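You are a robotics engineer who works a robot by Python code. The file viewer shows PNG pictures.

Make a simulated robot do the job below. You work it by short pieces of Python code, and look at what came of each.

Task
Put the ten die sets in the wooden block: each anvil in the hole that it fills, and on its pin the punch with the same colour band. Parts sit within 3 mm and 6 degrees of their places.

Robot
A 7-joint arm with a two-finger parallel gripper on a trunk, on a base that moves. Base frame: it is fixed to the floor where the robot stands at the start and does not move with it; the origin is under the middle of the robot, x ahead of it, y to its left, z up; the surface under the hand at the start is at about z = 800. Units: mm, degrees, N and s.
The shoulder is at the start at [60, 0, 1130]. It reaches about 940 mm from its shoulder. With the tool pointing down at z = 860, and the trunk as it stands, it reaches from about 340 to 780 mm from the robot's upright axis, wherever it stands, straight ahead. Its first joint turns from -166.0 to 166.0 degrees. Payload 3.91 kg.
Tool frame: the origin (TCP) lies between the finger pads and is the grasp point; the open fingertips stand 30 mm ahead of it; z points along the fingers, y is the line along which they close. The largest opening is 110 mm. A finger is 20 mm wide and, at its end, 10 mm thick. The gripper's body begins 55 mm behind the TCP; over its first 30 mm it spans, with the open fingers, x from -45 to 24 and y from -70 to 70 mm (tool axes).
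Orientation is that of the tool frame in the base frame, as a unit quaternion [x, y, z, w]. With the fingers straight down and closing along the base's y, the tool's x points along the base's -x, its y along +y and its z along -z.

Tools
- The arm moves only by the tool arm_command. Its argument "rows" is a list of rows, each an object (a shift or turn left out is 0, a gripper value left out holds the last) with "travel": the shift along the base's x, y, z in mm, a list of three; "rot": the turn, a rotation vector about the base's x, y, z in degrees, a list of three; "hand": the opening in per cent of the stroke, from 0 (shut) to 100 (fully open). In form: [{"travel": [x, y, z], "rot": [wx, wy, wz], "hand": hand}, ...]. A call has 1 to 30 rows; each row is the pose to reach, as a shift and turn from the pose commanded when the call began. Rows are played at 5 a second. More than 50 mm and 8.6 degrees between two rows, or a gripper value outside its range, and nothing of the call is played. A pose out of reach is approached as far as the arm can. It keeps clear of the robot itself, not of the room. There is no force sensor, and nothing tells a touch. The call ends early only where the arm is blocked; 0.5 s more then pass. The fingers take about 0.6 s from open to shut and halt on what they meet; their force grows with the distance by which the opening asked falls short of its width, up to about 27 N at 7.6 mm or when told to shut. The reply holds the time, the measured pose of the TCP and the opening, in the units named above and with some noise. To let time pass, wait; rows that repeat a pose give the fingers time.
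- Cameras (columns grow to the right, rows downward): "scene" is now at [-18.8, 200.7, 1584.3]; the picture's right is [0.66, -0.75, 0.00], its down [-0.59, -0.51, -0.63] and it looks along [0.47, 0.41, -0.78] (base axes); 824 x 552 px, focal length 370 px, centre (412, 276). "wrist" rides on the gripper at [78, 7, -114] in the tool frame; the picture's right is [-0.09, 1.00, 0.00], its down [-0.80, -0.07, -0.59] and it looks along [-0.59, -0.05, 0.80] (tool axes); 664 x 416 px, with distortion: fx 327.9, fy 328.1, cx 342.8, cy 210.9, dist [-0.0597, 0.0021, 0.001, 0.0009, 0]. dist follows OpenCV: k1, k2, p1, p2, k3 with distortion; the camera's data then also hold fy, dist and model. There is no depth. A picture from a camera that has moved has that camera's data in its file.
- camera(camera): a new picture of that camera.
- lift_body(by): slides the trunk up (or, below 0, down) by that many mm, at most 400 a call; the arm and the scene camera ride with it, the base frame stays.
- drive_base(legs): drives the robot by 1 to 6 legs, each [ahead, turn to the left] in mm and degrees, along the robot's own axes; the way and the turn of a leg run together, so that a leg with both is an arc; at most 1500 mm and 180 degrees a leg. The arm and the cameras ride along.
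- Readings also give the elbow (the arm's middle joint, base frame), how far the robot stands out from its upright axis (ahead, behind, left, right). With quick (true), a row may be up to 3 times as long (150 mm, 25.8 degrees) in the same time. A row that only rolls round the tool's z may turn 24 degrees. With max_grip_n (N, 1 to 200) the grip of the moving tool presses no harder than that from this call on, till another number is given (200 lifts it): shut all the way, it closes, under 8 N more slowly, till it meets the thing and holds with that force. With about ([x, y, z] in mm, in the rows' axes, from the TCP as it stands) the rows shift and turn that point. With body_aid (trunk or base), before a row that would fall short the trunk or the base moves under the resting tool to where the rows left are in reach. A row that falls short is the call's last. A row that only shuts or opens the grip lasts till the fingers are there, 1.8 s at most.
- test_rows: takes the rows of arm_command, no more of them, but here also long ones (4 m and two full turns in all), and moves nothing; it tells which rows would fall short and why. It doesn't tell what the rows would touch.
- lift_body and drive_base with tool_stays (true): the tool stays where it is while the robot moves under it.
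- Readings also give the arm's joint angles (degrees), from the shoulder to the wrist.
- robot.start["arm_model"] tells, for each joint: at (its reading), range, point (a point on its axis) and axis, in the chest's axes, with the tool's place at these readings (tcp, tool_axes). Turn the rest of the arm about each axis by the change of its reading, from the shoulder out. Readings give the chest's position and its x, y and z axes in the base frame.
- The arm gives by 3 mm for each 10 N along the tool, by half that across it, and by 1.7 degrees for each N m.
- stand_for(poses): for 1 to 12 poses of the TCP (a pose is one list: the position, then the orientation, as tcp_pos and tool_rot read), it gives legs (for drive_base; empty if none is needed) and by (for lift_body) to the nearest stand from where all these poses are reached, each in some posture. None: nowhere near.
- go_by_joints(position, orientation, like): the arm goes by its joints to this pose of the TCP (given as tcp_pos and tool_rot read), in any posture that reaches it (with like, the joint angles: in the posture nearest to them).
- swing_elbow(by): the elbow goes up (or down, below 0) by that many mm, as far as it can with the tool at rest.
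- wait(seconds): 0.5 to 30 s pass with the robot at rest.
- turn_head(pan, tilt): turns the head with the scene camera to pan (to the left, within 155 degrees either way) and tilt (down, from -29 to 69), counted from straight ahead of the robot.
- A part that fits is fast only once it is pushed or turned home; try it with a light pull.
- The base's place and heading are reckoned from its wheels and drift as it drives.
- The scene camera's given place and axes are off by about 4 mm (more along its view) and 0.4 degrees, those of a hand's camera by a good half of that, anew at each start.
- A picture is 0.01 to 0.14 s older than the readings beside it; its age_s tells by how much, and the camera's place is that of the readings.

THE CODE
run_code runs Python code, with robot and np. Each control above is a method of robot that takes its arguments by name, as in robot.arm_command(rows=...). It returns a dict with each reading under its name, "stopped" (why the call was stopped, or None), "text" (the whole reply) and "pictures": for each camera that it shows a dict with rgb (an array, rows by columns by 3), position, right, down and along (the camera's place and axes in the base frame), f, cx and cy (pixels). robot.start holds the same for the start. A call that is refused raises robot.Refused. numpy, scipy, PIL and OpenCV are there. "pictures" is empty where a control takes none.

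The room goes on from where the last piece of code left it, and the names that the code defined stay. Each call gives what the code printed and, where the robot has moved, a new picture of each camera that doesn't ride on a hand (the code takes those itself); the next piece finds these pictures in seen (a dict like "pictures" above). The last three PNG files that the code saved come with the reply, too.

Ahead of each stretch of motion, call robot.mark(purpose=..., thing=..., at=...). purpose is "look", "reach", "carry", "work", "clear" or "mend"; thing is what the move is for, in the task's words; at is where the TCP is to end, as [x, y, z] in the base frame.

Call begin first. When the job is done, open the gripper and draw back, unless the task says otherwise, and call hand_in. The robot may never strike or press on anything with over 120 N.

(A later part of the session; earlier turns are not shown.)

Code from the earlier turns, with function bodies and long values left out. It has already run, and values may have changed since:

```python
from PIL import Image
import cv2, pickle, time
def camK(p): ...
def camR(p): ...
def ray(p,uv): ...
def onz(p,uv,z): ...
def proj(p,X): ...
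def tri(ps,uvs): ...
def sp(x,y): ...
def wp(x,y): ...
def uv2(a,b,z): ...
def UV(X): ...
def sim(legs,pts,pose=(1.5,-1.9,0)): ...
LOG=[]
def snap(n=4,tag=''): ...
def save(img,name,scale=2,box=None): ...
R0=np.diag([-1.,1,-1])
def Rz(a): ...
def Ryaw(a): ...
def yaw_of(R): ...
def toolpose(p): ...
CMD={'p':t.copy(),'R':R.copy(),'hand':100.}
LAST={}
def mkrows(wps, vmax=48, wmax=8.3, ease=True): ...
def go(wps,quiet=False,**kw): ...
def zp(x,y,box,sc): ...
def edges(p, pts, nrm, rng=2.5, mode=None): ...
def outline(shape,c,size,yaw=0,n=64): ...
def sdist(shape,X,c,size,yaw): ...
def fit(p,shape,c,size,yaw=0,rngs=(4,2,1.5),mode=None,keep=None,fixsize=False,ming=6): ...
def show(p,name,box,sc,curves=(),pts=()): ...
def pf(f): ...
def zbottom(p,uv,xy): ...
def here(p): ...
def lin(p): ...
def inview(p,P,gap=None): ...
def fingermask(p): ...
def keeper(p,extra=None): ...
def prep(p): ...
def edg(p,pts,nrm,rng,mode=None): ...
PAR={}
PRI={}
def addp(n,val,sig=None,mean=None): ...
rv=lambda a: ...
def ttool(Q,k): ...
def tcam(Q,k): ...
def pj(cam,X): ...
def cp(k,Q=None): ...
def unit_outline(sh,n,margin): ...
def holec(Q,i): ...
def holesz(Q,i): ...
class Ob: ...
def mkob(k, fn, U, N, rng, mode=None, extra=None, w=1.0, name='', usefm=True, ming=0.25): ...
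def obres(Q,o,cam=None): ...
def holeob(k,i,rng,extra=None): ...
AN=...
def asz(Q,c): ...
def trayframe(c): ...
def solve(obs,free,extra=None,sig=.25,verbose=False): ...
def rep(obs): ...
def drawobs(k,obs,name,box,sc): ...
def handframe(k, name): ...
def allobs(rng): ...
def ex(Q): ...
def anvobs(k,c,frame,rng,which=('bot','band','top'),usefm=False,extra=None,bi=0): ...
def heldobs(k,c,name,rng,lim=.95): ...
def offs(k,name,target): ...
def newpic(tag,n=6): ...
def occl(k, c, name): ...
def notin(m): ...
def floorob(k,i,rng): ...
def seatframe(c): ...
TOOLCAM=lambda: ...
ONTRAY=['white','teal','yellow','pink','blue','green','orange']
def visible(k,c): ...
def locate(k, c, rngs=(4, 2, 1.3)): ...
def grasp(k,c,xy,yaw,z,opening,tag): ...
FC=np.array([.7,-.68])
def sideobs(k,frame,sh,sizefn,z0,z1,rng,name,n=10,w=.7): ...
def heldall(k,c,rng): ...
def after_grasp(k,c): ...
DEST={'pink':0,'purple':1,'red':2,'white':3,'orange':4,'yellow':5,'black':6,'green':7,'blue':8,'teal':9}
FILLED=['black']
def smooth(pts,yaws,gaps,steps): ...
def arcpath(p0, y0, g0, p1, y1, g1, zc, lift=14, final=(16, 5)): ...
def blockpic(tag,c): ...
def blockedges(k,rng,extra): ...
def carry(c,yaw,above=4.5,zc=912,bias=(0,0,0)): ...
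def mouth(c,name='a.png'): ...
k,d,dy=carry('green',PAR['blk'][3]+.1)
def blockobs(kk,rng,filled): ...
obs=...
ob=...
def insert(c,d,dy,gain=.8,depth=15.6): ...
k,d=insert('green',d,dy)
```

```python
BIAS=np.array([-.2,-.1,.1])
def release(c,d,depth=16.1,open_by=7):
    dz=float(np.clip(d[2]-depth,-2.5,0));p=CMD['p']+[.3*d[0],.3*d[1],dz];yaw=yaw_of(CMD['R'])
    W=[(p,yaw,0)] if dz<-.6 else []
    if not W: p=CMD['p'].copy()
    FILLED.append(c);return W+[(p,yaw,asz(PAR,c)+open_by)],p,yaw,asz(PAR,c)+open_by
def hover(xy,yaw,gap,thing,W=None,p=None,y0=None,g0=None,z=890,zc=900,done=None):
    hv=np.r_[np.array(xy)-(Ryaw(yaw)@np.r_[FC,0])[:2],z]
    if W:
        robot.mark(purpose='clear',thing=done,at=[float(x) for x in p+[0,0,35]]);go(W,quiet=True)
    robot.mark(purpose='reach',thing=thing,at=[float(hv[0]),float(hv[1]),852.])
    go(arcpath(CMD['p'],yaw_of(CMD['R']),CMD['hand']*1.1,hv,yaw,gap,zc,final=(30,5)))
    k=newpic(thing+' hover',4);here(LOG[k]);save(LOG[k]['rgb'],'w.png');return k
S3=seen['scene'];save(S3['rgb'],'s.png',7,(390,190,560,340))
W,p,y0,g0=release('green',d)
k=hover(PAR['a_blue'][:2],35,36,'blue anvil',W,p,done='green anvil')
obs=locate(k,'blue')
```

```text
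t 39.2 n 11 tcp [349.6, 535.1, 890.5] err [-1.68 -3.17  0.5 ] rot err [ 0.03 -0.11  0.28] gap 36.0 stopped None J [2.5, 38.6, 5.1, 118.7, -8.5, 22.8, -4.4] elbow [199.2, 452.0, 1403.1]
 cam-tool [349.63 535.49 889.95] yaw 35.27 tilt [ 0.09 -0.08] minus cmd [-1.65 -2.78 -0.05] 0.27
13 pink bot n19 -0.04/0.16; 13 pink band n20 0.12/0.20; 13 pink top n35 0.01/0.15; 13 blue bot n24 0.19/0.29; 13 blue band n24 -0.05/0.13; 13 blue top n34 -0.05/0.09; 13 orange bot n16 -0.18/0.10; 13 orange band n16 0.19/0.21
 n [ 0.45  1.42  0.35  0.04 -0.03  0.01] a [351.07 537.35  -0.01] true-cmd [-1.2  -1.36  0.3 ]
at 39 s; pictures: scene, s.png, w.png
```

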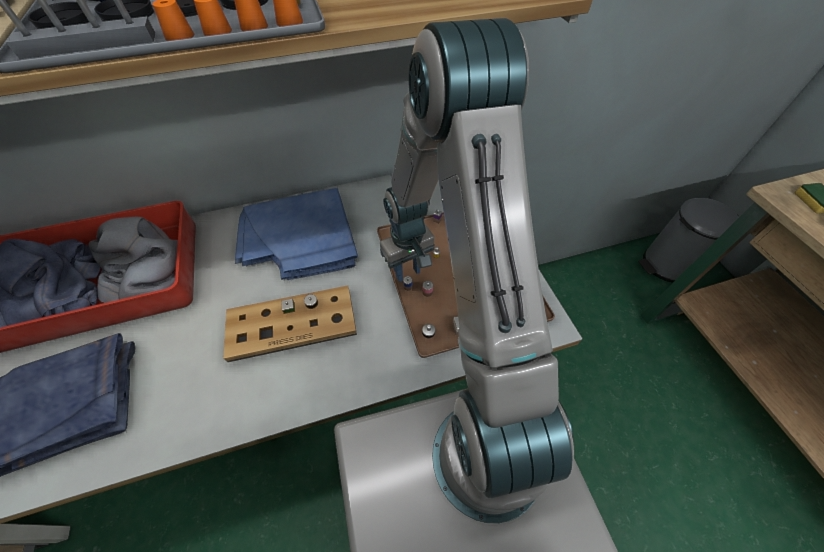

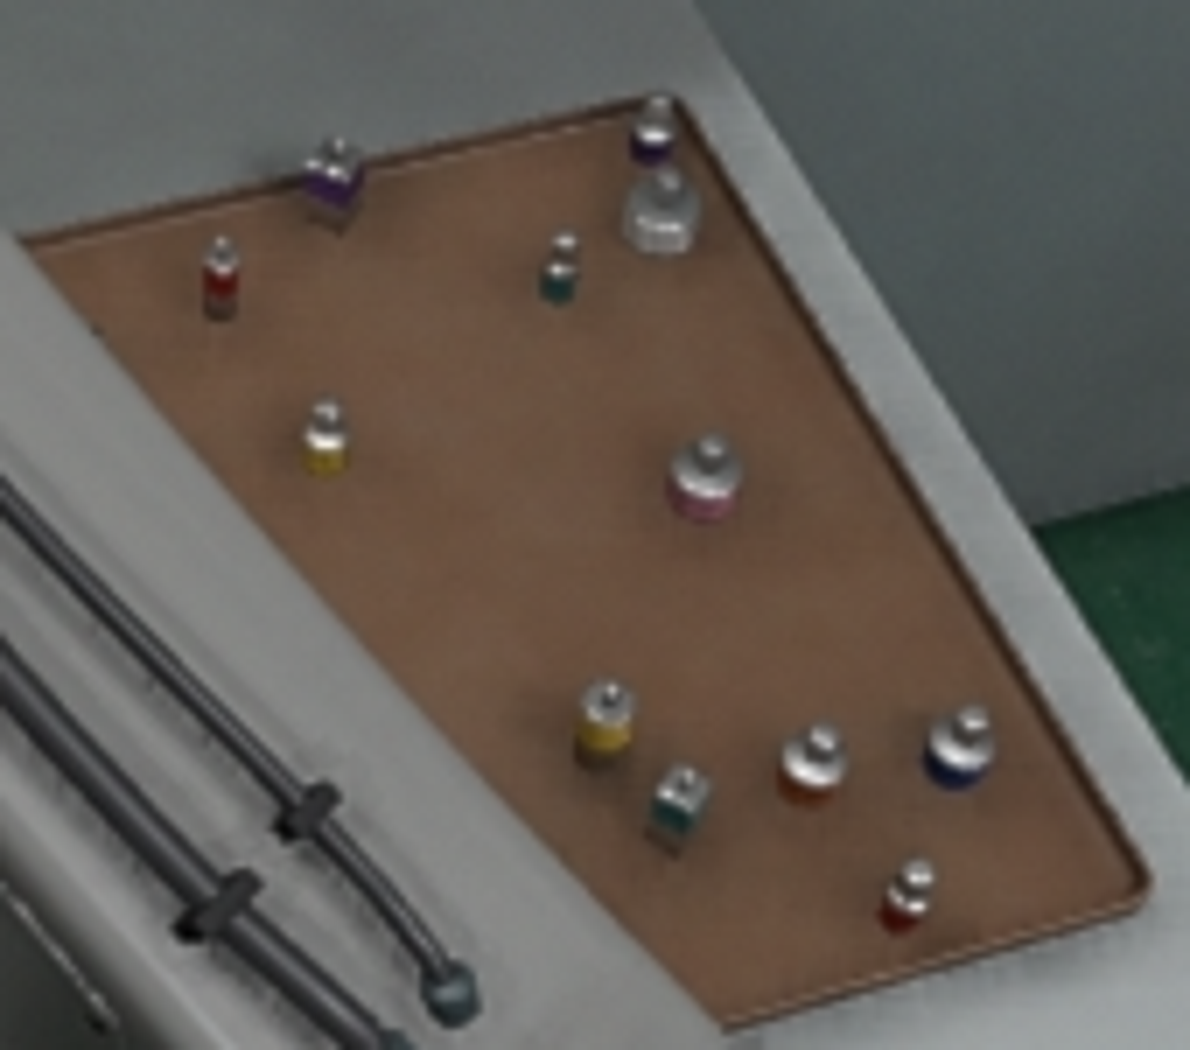

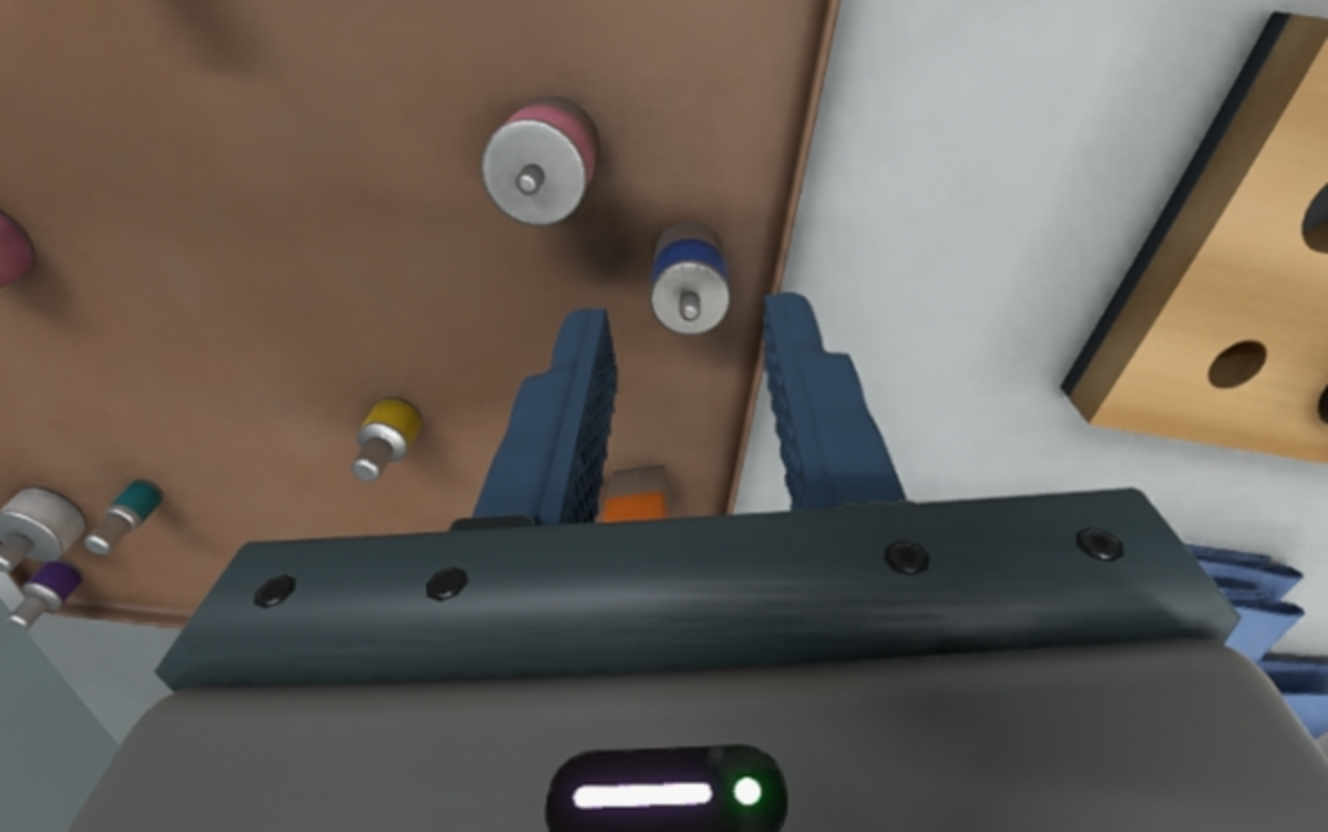

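```python
k=grasp(k,'blue',PAR['a_blue'][:2],35,852,34,'blue anvil')
obs=after_grasp(k,'blue');drawobs(k,obs,'b.png',(290,110,400,220),6)
assert 19<LAST['r']['finger_gap']<23.5
k,d,dy=carry('blue',45,bias=-BIAS)
```

```text
t 40.6 n 4 tcp [351.2, 538.2, 852.0] err [-0.78 -0.92  0.18] rot err [ 0.03 -0.11  0.28] gap 20.9 stopped None J [1.4, 44.1, 4.0, 117.5, -9.0, 18.5, -3.7] elbow [222.0, 467.7, 1375.6]
 cam-tool [350.93 537.93 851.98] yaw 35.23 tilt [-0.07 -0.11] minus cmd [-1.05 -1.19  0.16] 0.23
14 pink bot n21 -0.11/0.18; 14 pink band n21 -0.12/0.26; 14 pink top n35 -0.12/0.09; 14 blue bot n16 0.36/0.28; 14 blue band n23 0.16/0.15; 14 blue top n25 0.40/0.22; 14 blue side n10 0.02/0.17; 14 blue side n10 0.14/0.42
 n [ 0.13  0.82  0.05  0.06 -0.05 -0.  ] held [ 0.6  -0.65 48.63  0.    0.05 -0.84] +- [0.18 0.08 0.26 0.01 0.25 0.39] true-cmd [-0.92 -0.37  0.21]
t 43.8 n 14 tcp [226.3, 862.1, 878.6] err [-1.32  0.42  2.28] rot err [ 0.11  0.04 -0.08] gap 20.9 stopped None J [-34.4, 52.3, 7.2, 89.5, -8.9, 38.8, 22.5] elbow [125.6, 633.4, 1333.9]
 cam-tool [226.7  861.96 876.43] yaw 44.84 tilt [0.05 0.11] minus cmd [-0.92  0.27  0.11] -0.16
15 hole2 n19 -0.00/0.14; 15 hole3 n37 -0.09/0.12; 15 hole4 n40 -0.09/0.09; 15 hole5 n40 0.09/0.07; 15 hole8 n10 0.00/0.12; 15 hole9 n40 -0.07/0.11; 15 edge0 n4 -0.19/0.22; 15 edge1 n33 -0.02/0.13; 15 edge3 n50 0.03/0.16
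 n [-0.34  0.68  0.48  0.01 -0.03 -0.05] true-cmd [-1.26  0.96  0.58]
15 blue bot n23 0.08/0.15; 15 blue band n23 -0.65/0.17; 15 blue top n25 -0.15/0.12; 15 blue side n10 -0.78/0.33; 15 blue side n9 0.07/0.07
 held [ 0.49 -0.64 48.32  0.    0.04 -0.07] +- [0.16 0.09 0.3  0.01 0.23 0.32]
  target-part world [ 1.07 -1.19 -5.3 ] tool [ 0.08 -1.61  5.29] part tilt [0.14 0.06]
  yaw off -24.50
at 44 s; pictures: scene, b.png, a.png, w.png
```

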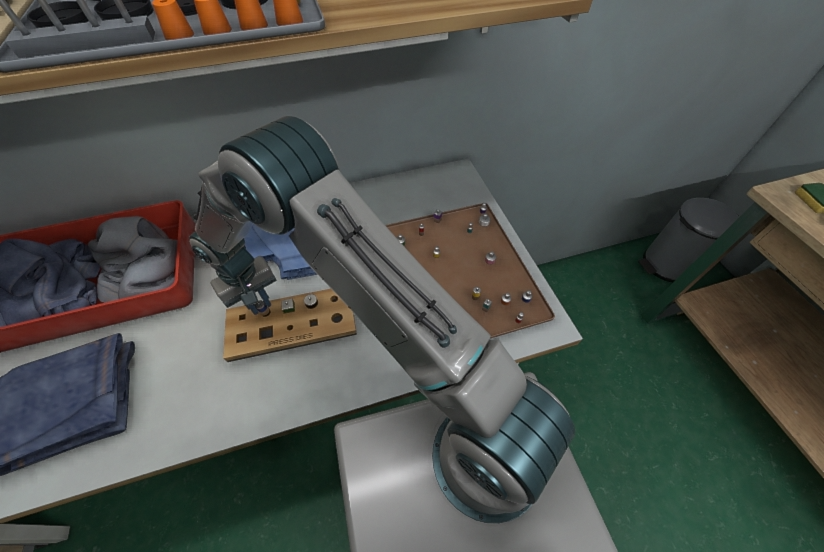

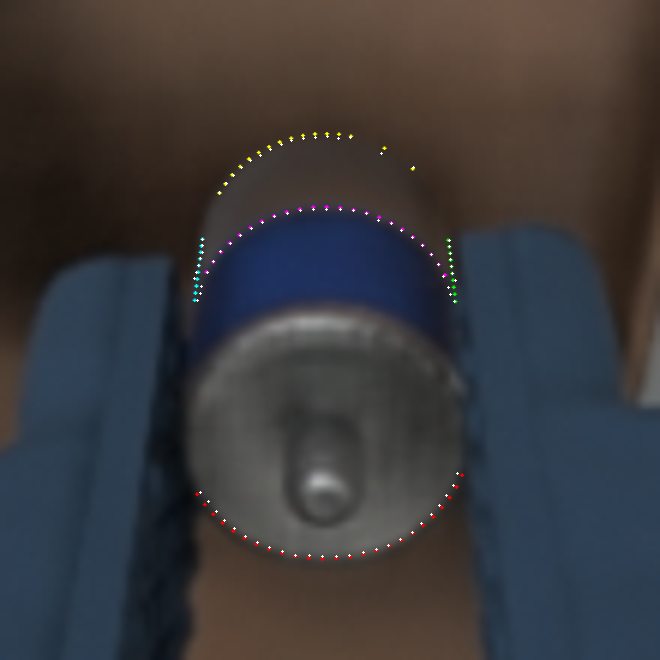

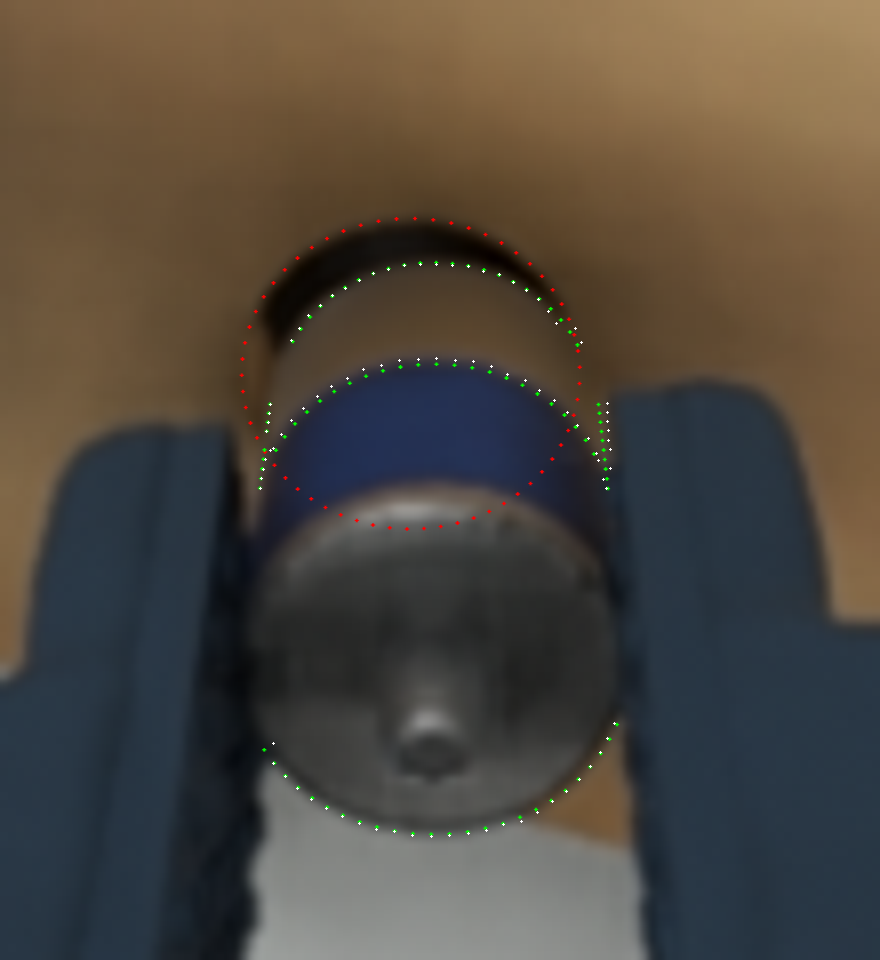

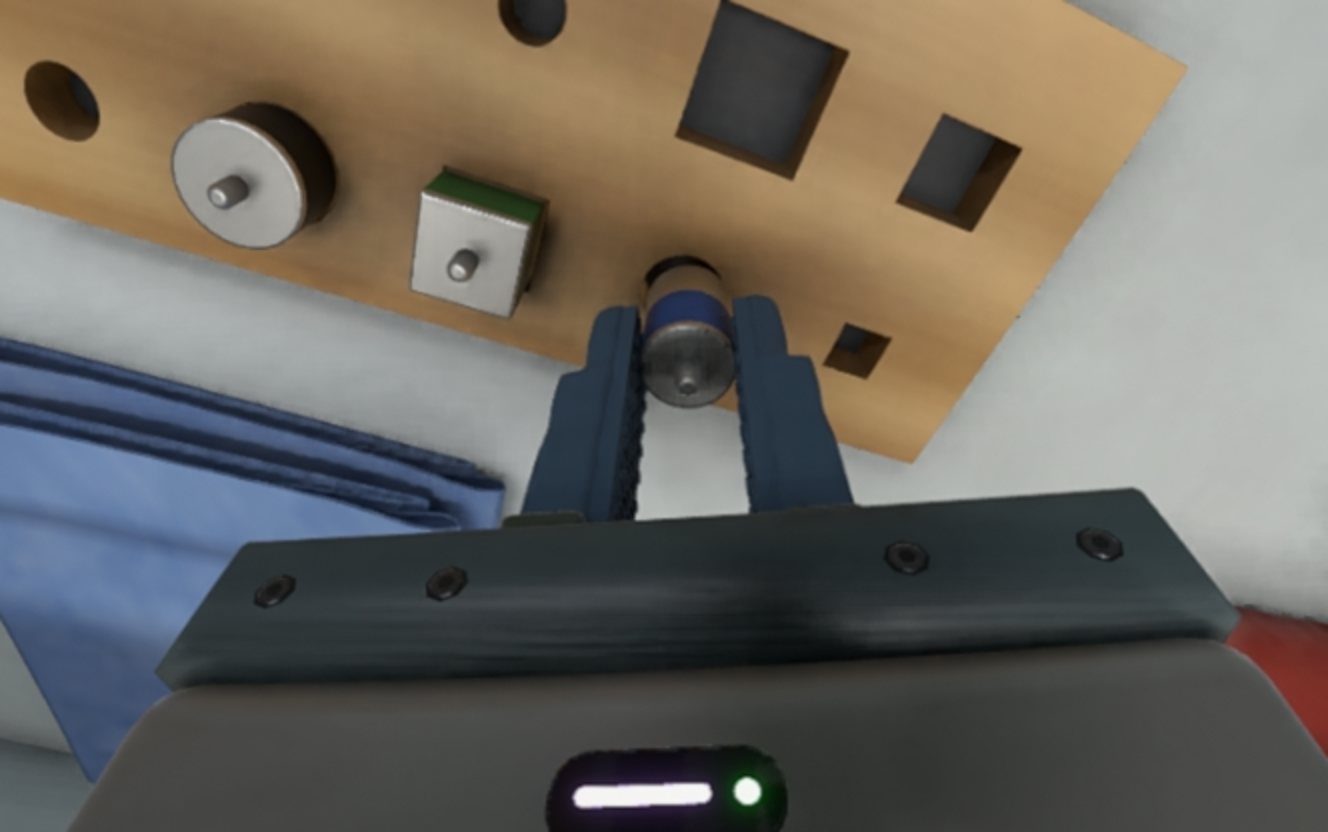

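```python
def ease(c,d,dy,gain=.6,above=1.5):
    yaw=yaw_of(CMD['R'])+(dy if AN[c][0]=='s' else 0);p0=CMD['p'].copy()
    tg=p0+[gain*d[0],gain*d[1],min(0,d[2]+above)]
    go([(np.r_[tg[:2],(tg[2]+p0[2])/2],yaw,0),(tg,yaw,0)]);return mouth(c)
k,d,dy=ease('blue',d,dy)
```

```text
t 44.5 n 2 tcp [228.7, 859.6, 874.3] err [ 0.44 -1.37  1.78] rot err [ 0.11  0.04 -0.33] gap 20.9 stopped None J [-34.1, 52.6, 7.1, 89.5, -9.0, 38.5, 22.3] elbow [128.8, 632.7, 1327.4]
 cam-tool [228.5  860.43 872.42] yaw 44.77 tilt [0.02 0.09] minus cmd [ 0.24 -0.53 -0.1 ] -0.23
16 hole2 n19 0.02/0.09; 16 hole3 n36 -0.05/0.07; 16 hole4 n40 -0.08/0.07; 16 hole5 n40 0.09/0.09; 16 hole8 n4 0.03/0.04; 16 hole9 n40 -0.06/0.10; 16 edge0 n4 -0.01/0.10; 16 edge1 n33 0.02/0.17; 16 edge3 n50 0.06/0.14
 n [-0.19  0.78  1.19  0.06 -0.02 -0.  ] true-cmd [0.05 0.25 1.09]
16 blue bot n23 0.07/0.14; 16 blue band n23 -0.64/0.14; 16 blue top n25 -0.17/0.09; 16 blue side n10 -0.48/0.54; 16 blue side n10 0.08/0.24
 held [ 0.48 -0.64 48.33 -0.    0.05 -0.07] +- [0.15 0.08 0.3  0.01 0.22 0.31]
  target-part world [-0.9   0.21 -2.  ] tool [0.49 0.78 2.  ] part tilt [0.17 0.05]
  yaw off -24.47
at 45 s; pictures: scene, a.png, w.png
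```

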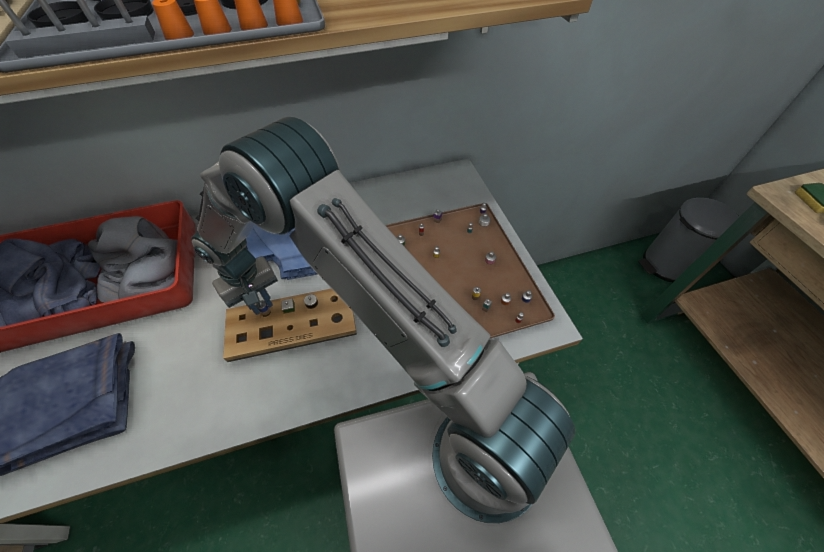

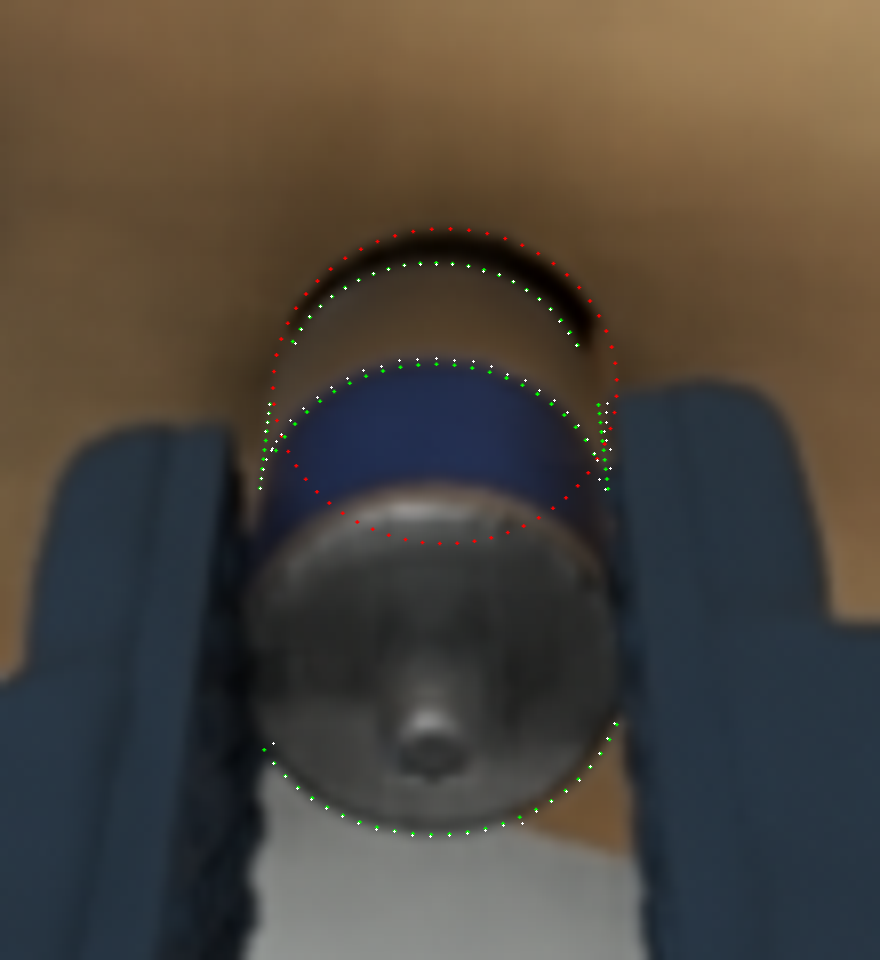

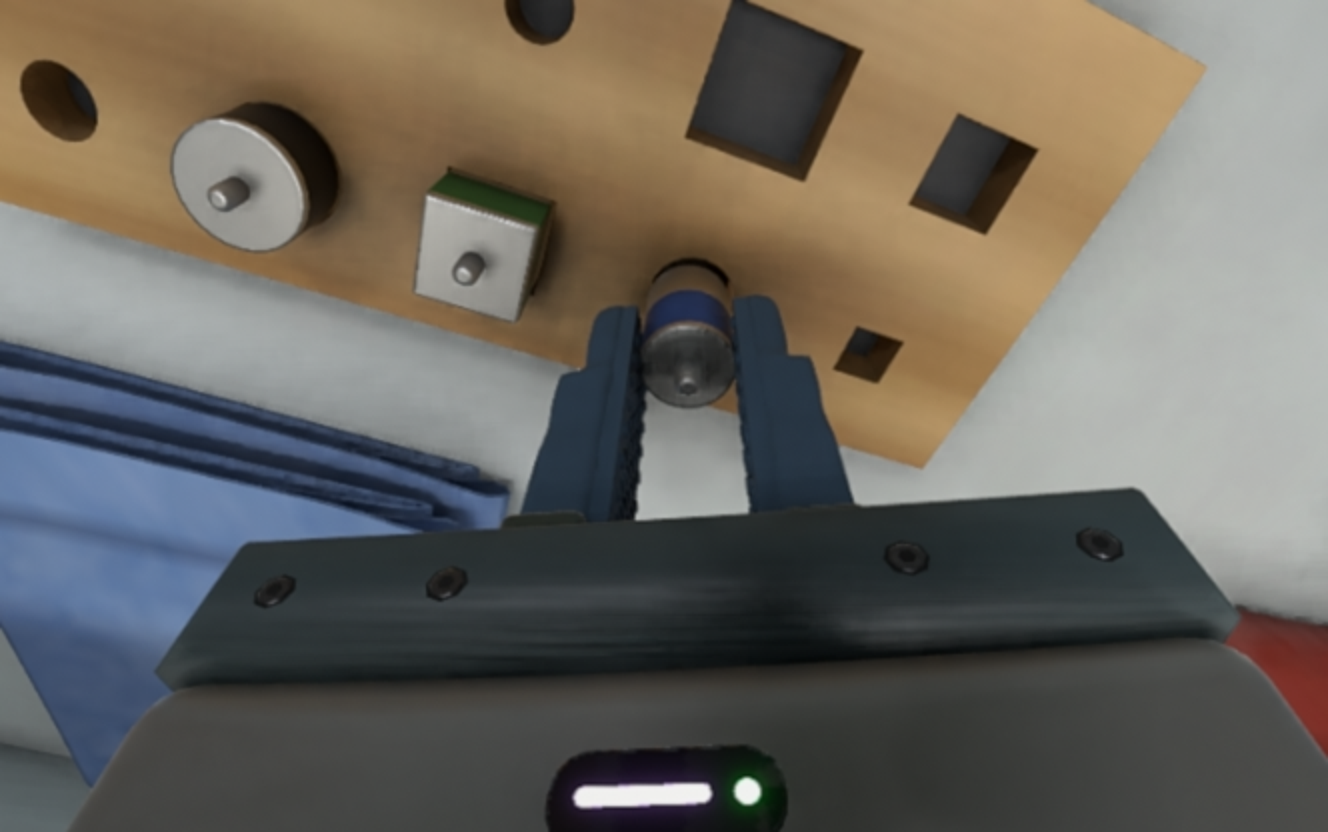

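```python
BIAS=np.array([-.15,.05,.4])
def insert(c,k,d,dy,g=.15,depth=15.9):
    e=ttool(PAR,k)[0]-CMD['p'];dd=d+e-(g*e+(1-g)*BIAS)
    ye=yaw_of(ttool(PAR,k)[1])-yaw_of(CMD['R'])
    p0=CMD['p'].copy();yaw=yaw_of(CMD['R'])+(dy+.7*ye if AN[c][0]=='s' else 0);xy=p0+[dd[0],dd[1],0]
    tg=xy+[0,0,dd[2]-depth];print(' corr',dd)
    go([(xy+[0,0,min(0,dd[2]+1.5)],yaw,0),(xy+[0,0,dd[2]-3],yaw,0,2.5),(tg,yaw,0,6.6)])
    k,obs=blockpic(c+' in',c);d=offs(k,'h_'+c,holec(PAR,DEST[c]))
    ob=[o for o in heldobs(k,c,'h_'+c,1.5) if 'bot' not in o.name];rep(ob)
    drawobs(k,ob,'a.png',(290,100,400,220),6);return k,d
k,d=insert('blue',k,d,dy)
bx=(390,190)
far={n:onz(S3,zp(*q,bx,7),z) for n,(q,z) in {'a_red':((221,250),843),'a_purple':((336,150),843),'p_yellow':((327,408),838),'p_teal':((565,243),838),'p_white':((668,183),838),'p_purple':((659,106),838),'p_pink':((712,448),838),'p_orange':((822,738),838),'p_blue':((973,717),838),'p_red':((918,870),838),'a_yellow':((610,690),843),'a_teal':((686,776),843)}.items()}
for n in far: print(n,far[n],PAR.get(n))
```

```text
corr [-0.73  0.38 -1.41]
t 45.8 n 5 tcp [227.9, 859.1, 856.5] err [ 0.37 -2.25  1.29] rot err [ 0.    0.   -0.18] gap 20.9 stopped None J [-34.5, 54.6, 6.7, 89.0, -9.2, 36.9, 22.6] elbow [130.2, 638.2, 1319.9]
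 cam-tool [227.79 860.3  856.1 ] yaw 44.87 tilt [0.  0.1] minus cmd [ 0.27 -1.04  0.89] -0.13
17 hole2 n23 -0.09/0.12; 17 hole3 n39 -0.03/0.08; 17 hole4 n40 -0.09/0.07; 17 hole5 n17 0.02/0.09; 17 hole9 n40 -0.08/0.12; 17 edge0 n5 -0.08/0.38; 17 edge1 n33 -0.00/0.10; 17 edge3 n48 0.01/0.11
 n [-0.66  1.02  0.2   0.1  -0.09 -0.08] true-cmd [-0.39 -0.03  1.09]
  target-part world [ 0.22  0.09 15.32] tool [ -0.24  -0.07 -15.32] part tilt [ 0.19 -0.  ]
17 blue band n23 -0.88/0.48; 17 blue top n25 -0.31/0.15
a_red [517.91 514.33 843.  ] None
a_purple [576.15 474.59 843.  ] None
p_yellow [448.9  467.98 838.  ] None
p_teal [541.5  382.96 838.  ] None
p_white [578.22 343.49 838.  ] None
p_purple [620.79 347.21 838.  ] None
p_pink [446.35 327.19 838.  ] None
p_orange [325.27 291.24 838.  ] None
p_blue [339.63 240.17 838.  ] None
p_red [277.73 261.75 838.  ] None
a_yellow [333.06 363.14 843.  ] [340.11 367.5    0.02]
a_teal [301.82 337.6  843.  ] [308.95 341.44 -28.14]
at 46 s; pictures: scene, a.png
```

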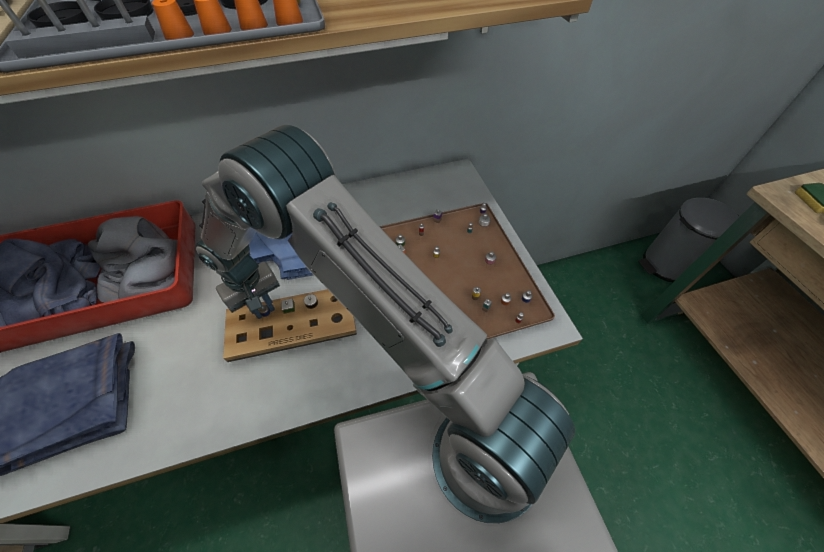

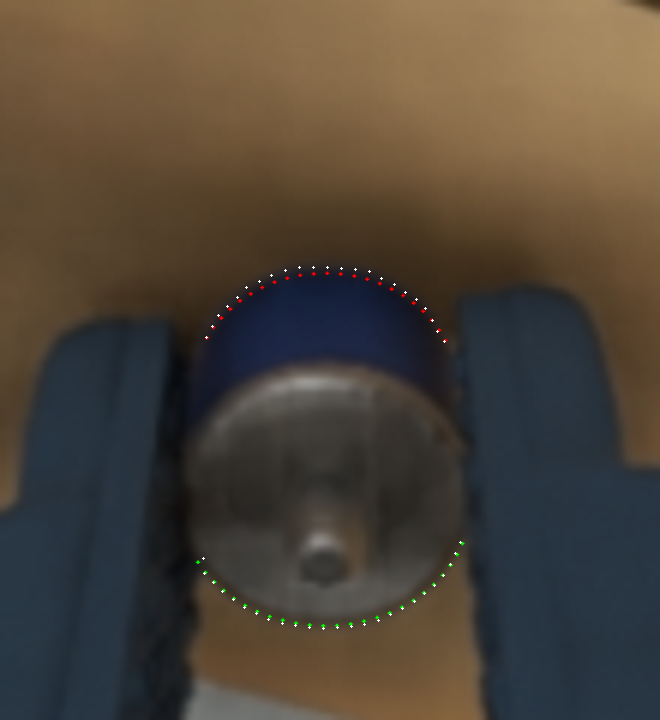

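```python
print('green punch tip',tri([cp(2),cp(3)],[wp(1126,413),wp(1247,540)]))
print('pink',tri([cp(2),cp(3),cp(9),cp(1)],[wp(457,391),wp(387,516),wp(41,306),wp(393,411)]))
print('yellow',tri([cp(3),cp(10),cp(13),cp(1)],[wp(917,487),wp(468,490),wp(366,469),wp(632,466)]))
# finger outline in the tool frame (side facing the camera, x=+10..)
TC=TOOLCAM()
def onx(p,uv,x):
    d=ray(p,uv)[0];o=np.array(p['position']);return o+d*(x-o[0])/d[0]
for q in [(880,405),(1020,420),(1070,595),(1160,620),(1230,840)]: print(onx(TC,zp(*q,(250,90),7),10))
a=show(cp(3),None,(175,195,240,270),10);b=show(cp(3),None,(420,190,485,265),10);c_=show(cp(2),None,(15,5,90,80),10)
Image.fromarray(np.hstack([a,b,c_])).save('a.png')
```

```text
green punch tip (array([491.43, 574.48, 836.25]), [np.float64(0.31224445930116096), np.float64(0.31224445930132466)])
pink (array([461.29, 330.5 , 835.62]), [np.float64(0.44377968793444006), np.float64(0.6044412093265552), np.float64(0.8534128221903192), np.float64(0.551075405576819)])
yellow (array([461.2 , 474.14, 835.68]), [np.float64(0.6981285130331186), np.float64(0.6214676035737268), np.float64(0.28583466114326167), np.float64(1.0229887556860877)])
[10.   15.13 29.91]
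[10.   24.08 26.06]
[10.   24.01  2.97]
[10.   28.59 -0.51]
[ 10.    28.29 -21.65]
at 46 s; pictures: none, as the robot has not moved
```

View /workdir/runs/start0/a.png

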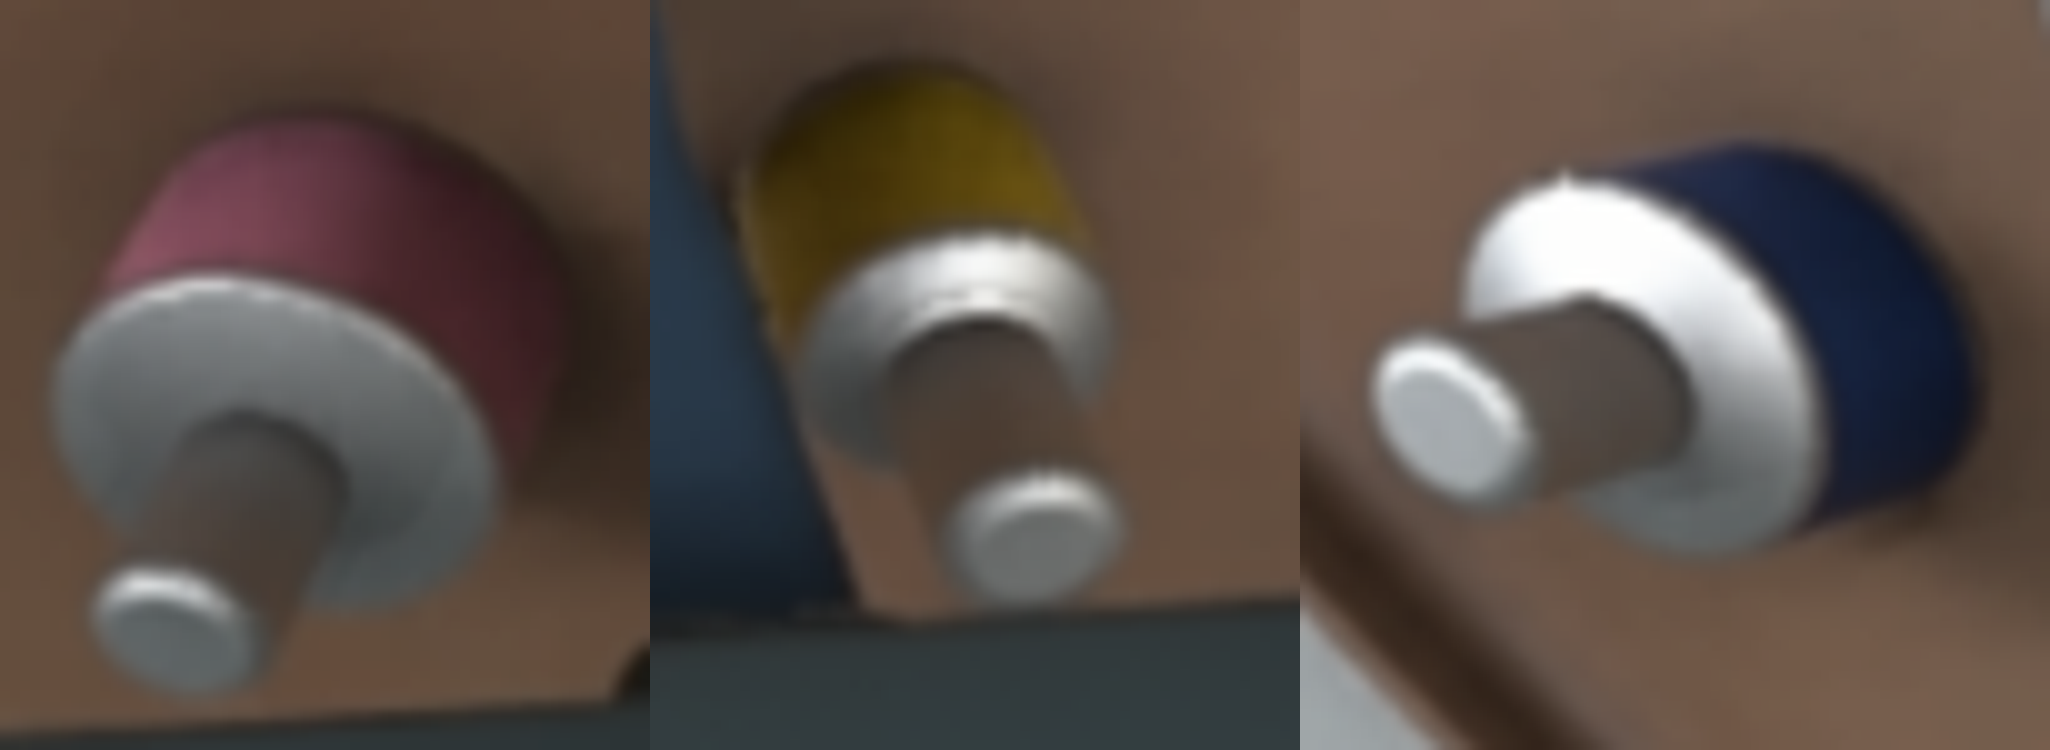

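```python
W,p,y0,g0=release('blue',d)
a=PAR['a_orange']
k=hover(a[:2],a[2],36,'orange anvil',W,p,done='blue anvil')
obs=locate(k,'orange');drawobs(k,obs,'b.png',(290,90,400,200),6)
```

```text
t 49.5 n 13 tcp [445.4, 570.2, 891.3] err [-1.37 -2.13  1.3 ] rot err [-0.25  0.03  0.22] gap 35.9 stopped None J [4.0, 47.5, 7.1, 97.2, -9.3, 36.0, -10.9] elbow [238.2, 458.5, 1357.5]
 cam-tool [445.55 571.79 891.91] yaw 40.85 tilt [-0.2   0.12] minus cmd [-1.21 -0.54  1.91] 0.21
18 orange bot n16 -0.18/0.09; 18 orange band n16 0.41/0.15; 18 orange top n39 0.02/0.17
 n [-0.2  -0.45 -0.07  0.01 -0.02 -0.  ] a [446.82 571.68  40.66] true-cmd [-1.41 -0.99  1.85]
at 50 s; pictures: scene, w.png, b.png
```

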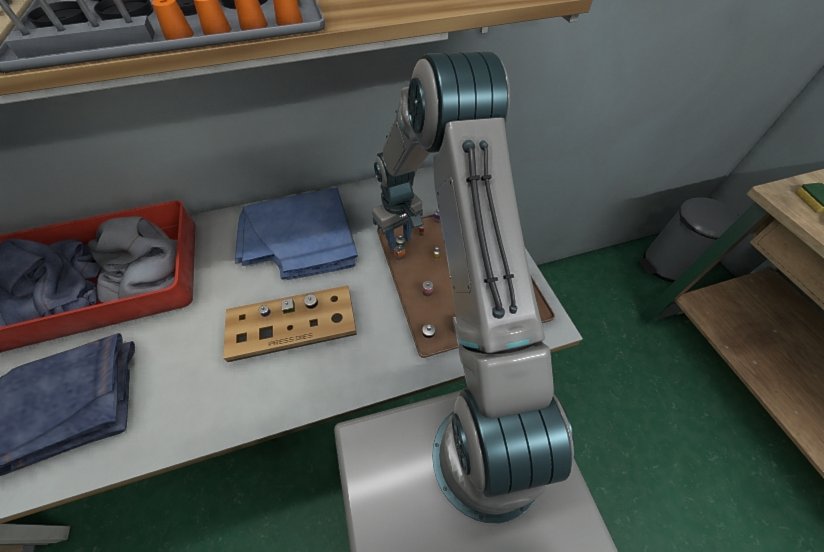

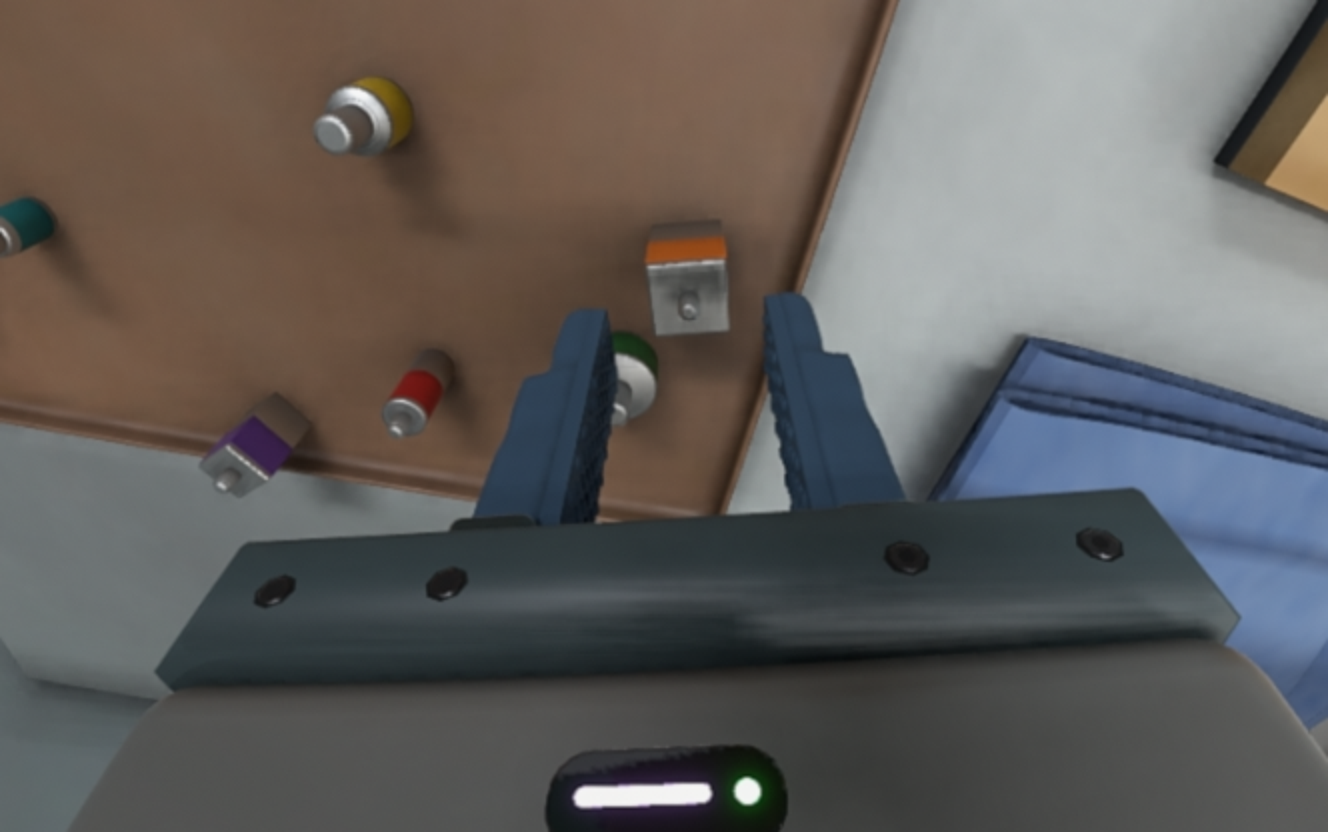

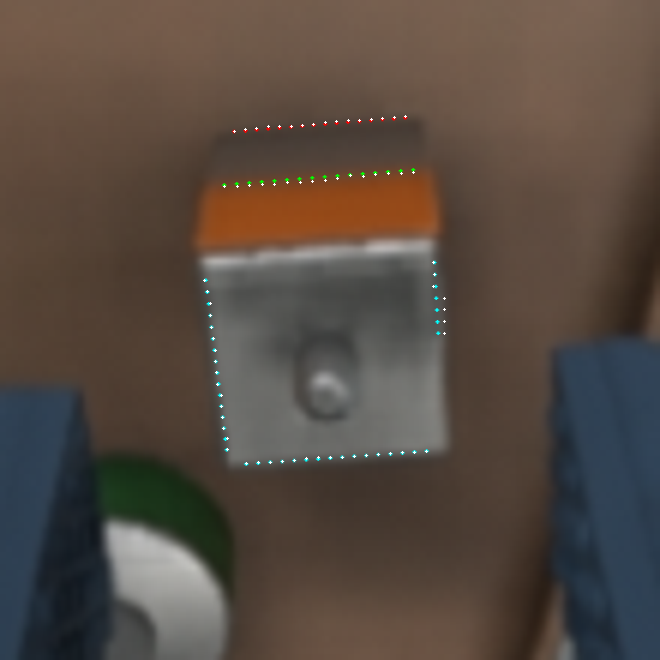

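```python
TB=np.array([-.3,-.6,.2])
def grasp(k,c,xy,yaw,z,opening,tag):
    t,R=ttool(PAR,k);off=.15*(t-CMD['p'])+.85*TB
    tg=np.r_[np.array(xy)-(Ryaw(yaw)@np.r_[FC,0])[:2],z]-off
    robot.mark(purpose='reach',thing=tag,at=[float(x) for x in tg])
    r=go([(tg+[0,0,min(22,CMD['p'][2]-tg[2]-4)],yaw,opening,30),(tg+[0,0,5],yaw,opening,18),(tg,yaw,opening,6),(tg,yaw,0)])
    kk=newpic(tag+' grasp',4);here(LOG[kk]);return kk
for c,px,y in (('red',(404,416),0),('purple',(235,470),65)):
    f=fit(lin(cp(k)),AN[c][0],onz(cp(k),wp(*px),837.2),asz(PAR,c)-1,y,ming=2);print(c,pf(f));addp('a_'+c,[*f['c'][:2],f['yaw']],[3,3,10]);ONTRAY.append(c)
for rng in (3,1.5):
    ob=anvobs(k,'red',trayframe('red'),rng)+anvobs(k,'purple',trayframe('purple'),rng);solve(ob,['a_red','a_purple'],verbose=True)
rep(ob);drawobs(k,ob,'c.png',(85,165,245,260),6)
for c in('red','purple'):PRI['a_'+c]=(PAR['a_'+c].copy(),np.array([1,1,3.]))
a=PAR['a_orange']
k=grasp(k,'orange',a[:2],a[2],852,33,'orange anvil')
obs=after_grasp(k,'orange')
assert 19<LAST['r']['finger_gap']<23.5
k,d,dy=carry('orange',PAR['blk'][3],bias=-BIAS)
```

```text
red c [533.23 522.   837.2 ] size 14.53 yaw 0.00 rms 0.13 n 60
purple c [591.63 481.14 837.2 ] size 18.09 yaw 67.28 rms 0.10 n 64
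a_red [533.59 522.01  -0.  ] +- [ 0.11  0.13 10.  ]
a_purple [592.   481.71  67.02] +- [0.11 0.11 1.05]
a_red [533.58 522.01   0.  ] +- [ 0.11  0.13 10.  ]
a_purple [591.99 481.72  66.92] +- [0.11 0.11 1.05]
18 red bot n25 -0.01/0.15; 18 red band n24 -0.71/0.27; 18 red top n32 -0.27/0.83; 18 purple bot n16 -0.10/0.11; 18 purple band n16 0.01/0.05; 18 purple top n32 -0.01/0.36
t 50.9 n 4 tcp [447.6, 573.1, 853.2] err [ 0.22 -0.21  1.65] rot err [-0.29  0.14  0.2 ] gap 21.6 stopped None J [3.3, 52.0, 6.4, 95.9, -9.7, 32.8, -10.4] elbow [254.1, 469.7, 1333.0]
 cam-tool [446.43 573.37 853.24] yaw 40.84 tilt [-0.25  0.23] minus cmd [-0.95  0.05  1.69] 0.19
19 red bot n25 -0.15/0.52; 19 red band n24 0.04/0.60; 19 red top n31 -0.21/0.34; 19 purple bot n16 -0.21/0.13; 19 orange bot n16 -0.18/0.15; 19 orange band n16 0.24/0.18; 19 orange top n15 1.26/0.15; 19 orange side n8 0.96/0.25; 19 orange side n10 0.24/0.17
 n [ 0.09 -0.79 -0.55 -0.06 -0.15 -0.01] held [ 0.59 -0.75 49.27  0.04  0.02  0.09] +- [0.2  0.13 0.34 0.41 0.29 0.38] true-cmd [-0.86 -0.73  1.14]
t 54.4 n 15 tcp [159.8, 891.9, 879.2] err [ 1.33 -1.6   2.54] rot err [-0.02  0.11  0.21] gap 21.6 stopped None J [-46.5, 51.7, 0.1, 89.8, 0.1, 38.4, 47.7] elbow [67.8, 659.5, 1337.0]
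 cam-tool [159.91 892.33 879.44] yaw 20.49 tilt [0.11 0.15] minus cmd [ 1.43 -1.17  2.79] 0.20
20 hole0 n19 0.06/0.07; 20 hole1 n40 -0.03/0.07; 20 hole2 n40 0.02/0.08; 20 hole3 n40 -0.12/0.15; 20 hole4 n12 -0.00/0.15; 20 hole5 n40 0.04/0.13; 20 hole9 n40 -0.02/0.16; 20 edge2 n14 0.03/0.05; 20 edge3 n29 0.30/0.28
 n [-0.29  0.94 -1.33  0.05  0.08 -0.08] true-cmd [ 1.14 -0.23  1.45]
20 orange bot n16 0.04/0.08; 20 orange band n16 -0.08/0.11; 20 orange top n16 0.05/0.39; 20 orange side n10 0.13/0.10; 20 orange side n9 -0.04/0.98
 held [ 0.43 -0.4  49.31 -0.3  -0.1  -0.27] +- [0.15 0.11 0.3  0.36 0.28 0.29]
  target-part world [-1.12 -0.24 -5.51] tool [1.12 0.14 5.52] part tilt [ 0.15 -0.05]
  yaw off 0.17
at 54 s; pictures: scene, c.png, a.png, w.png
```

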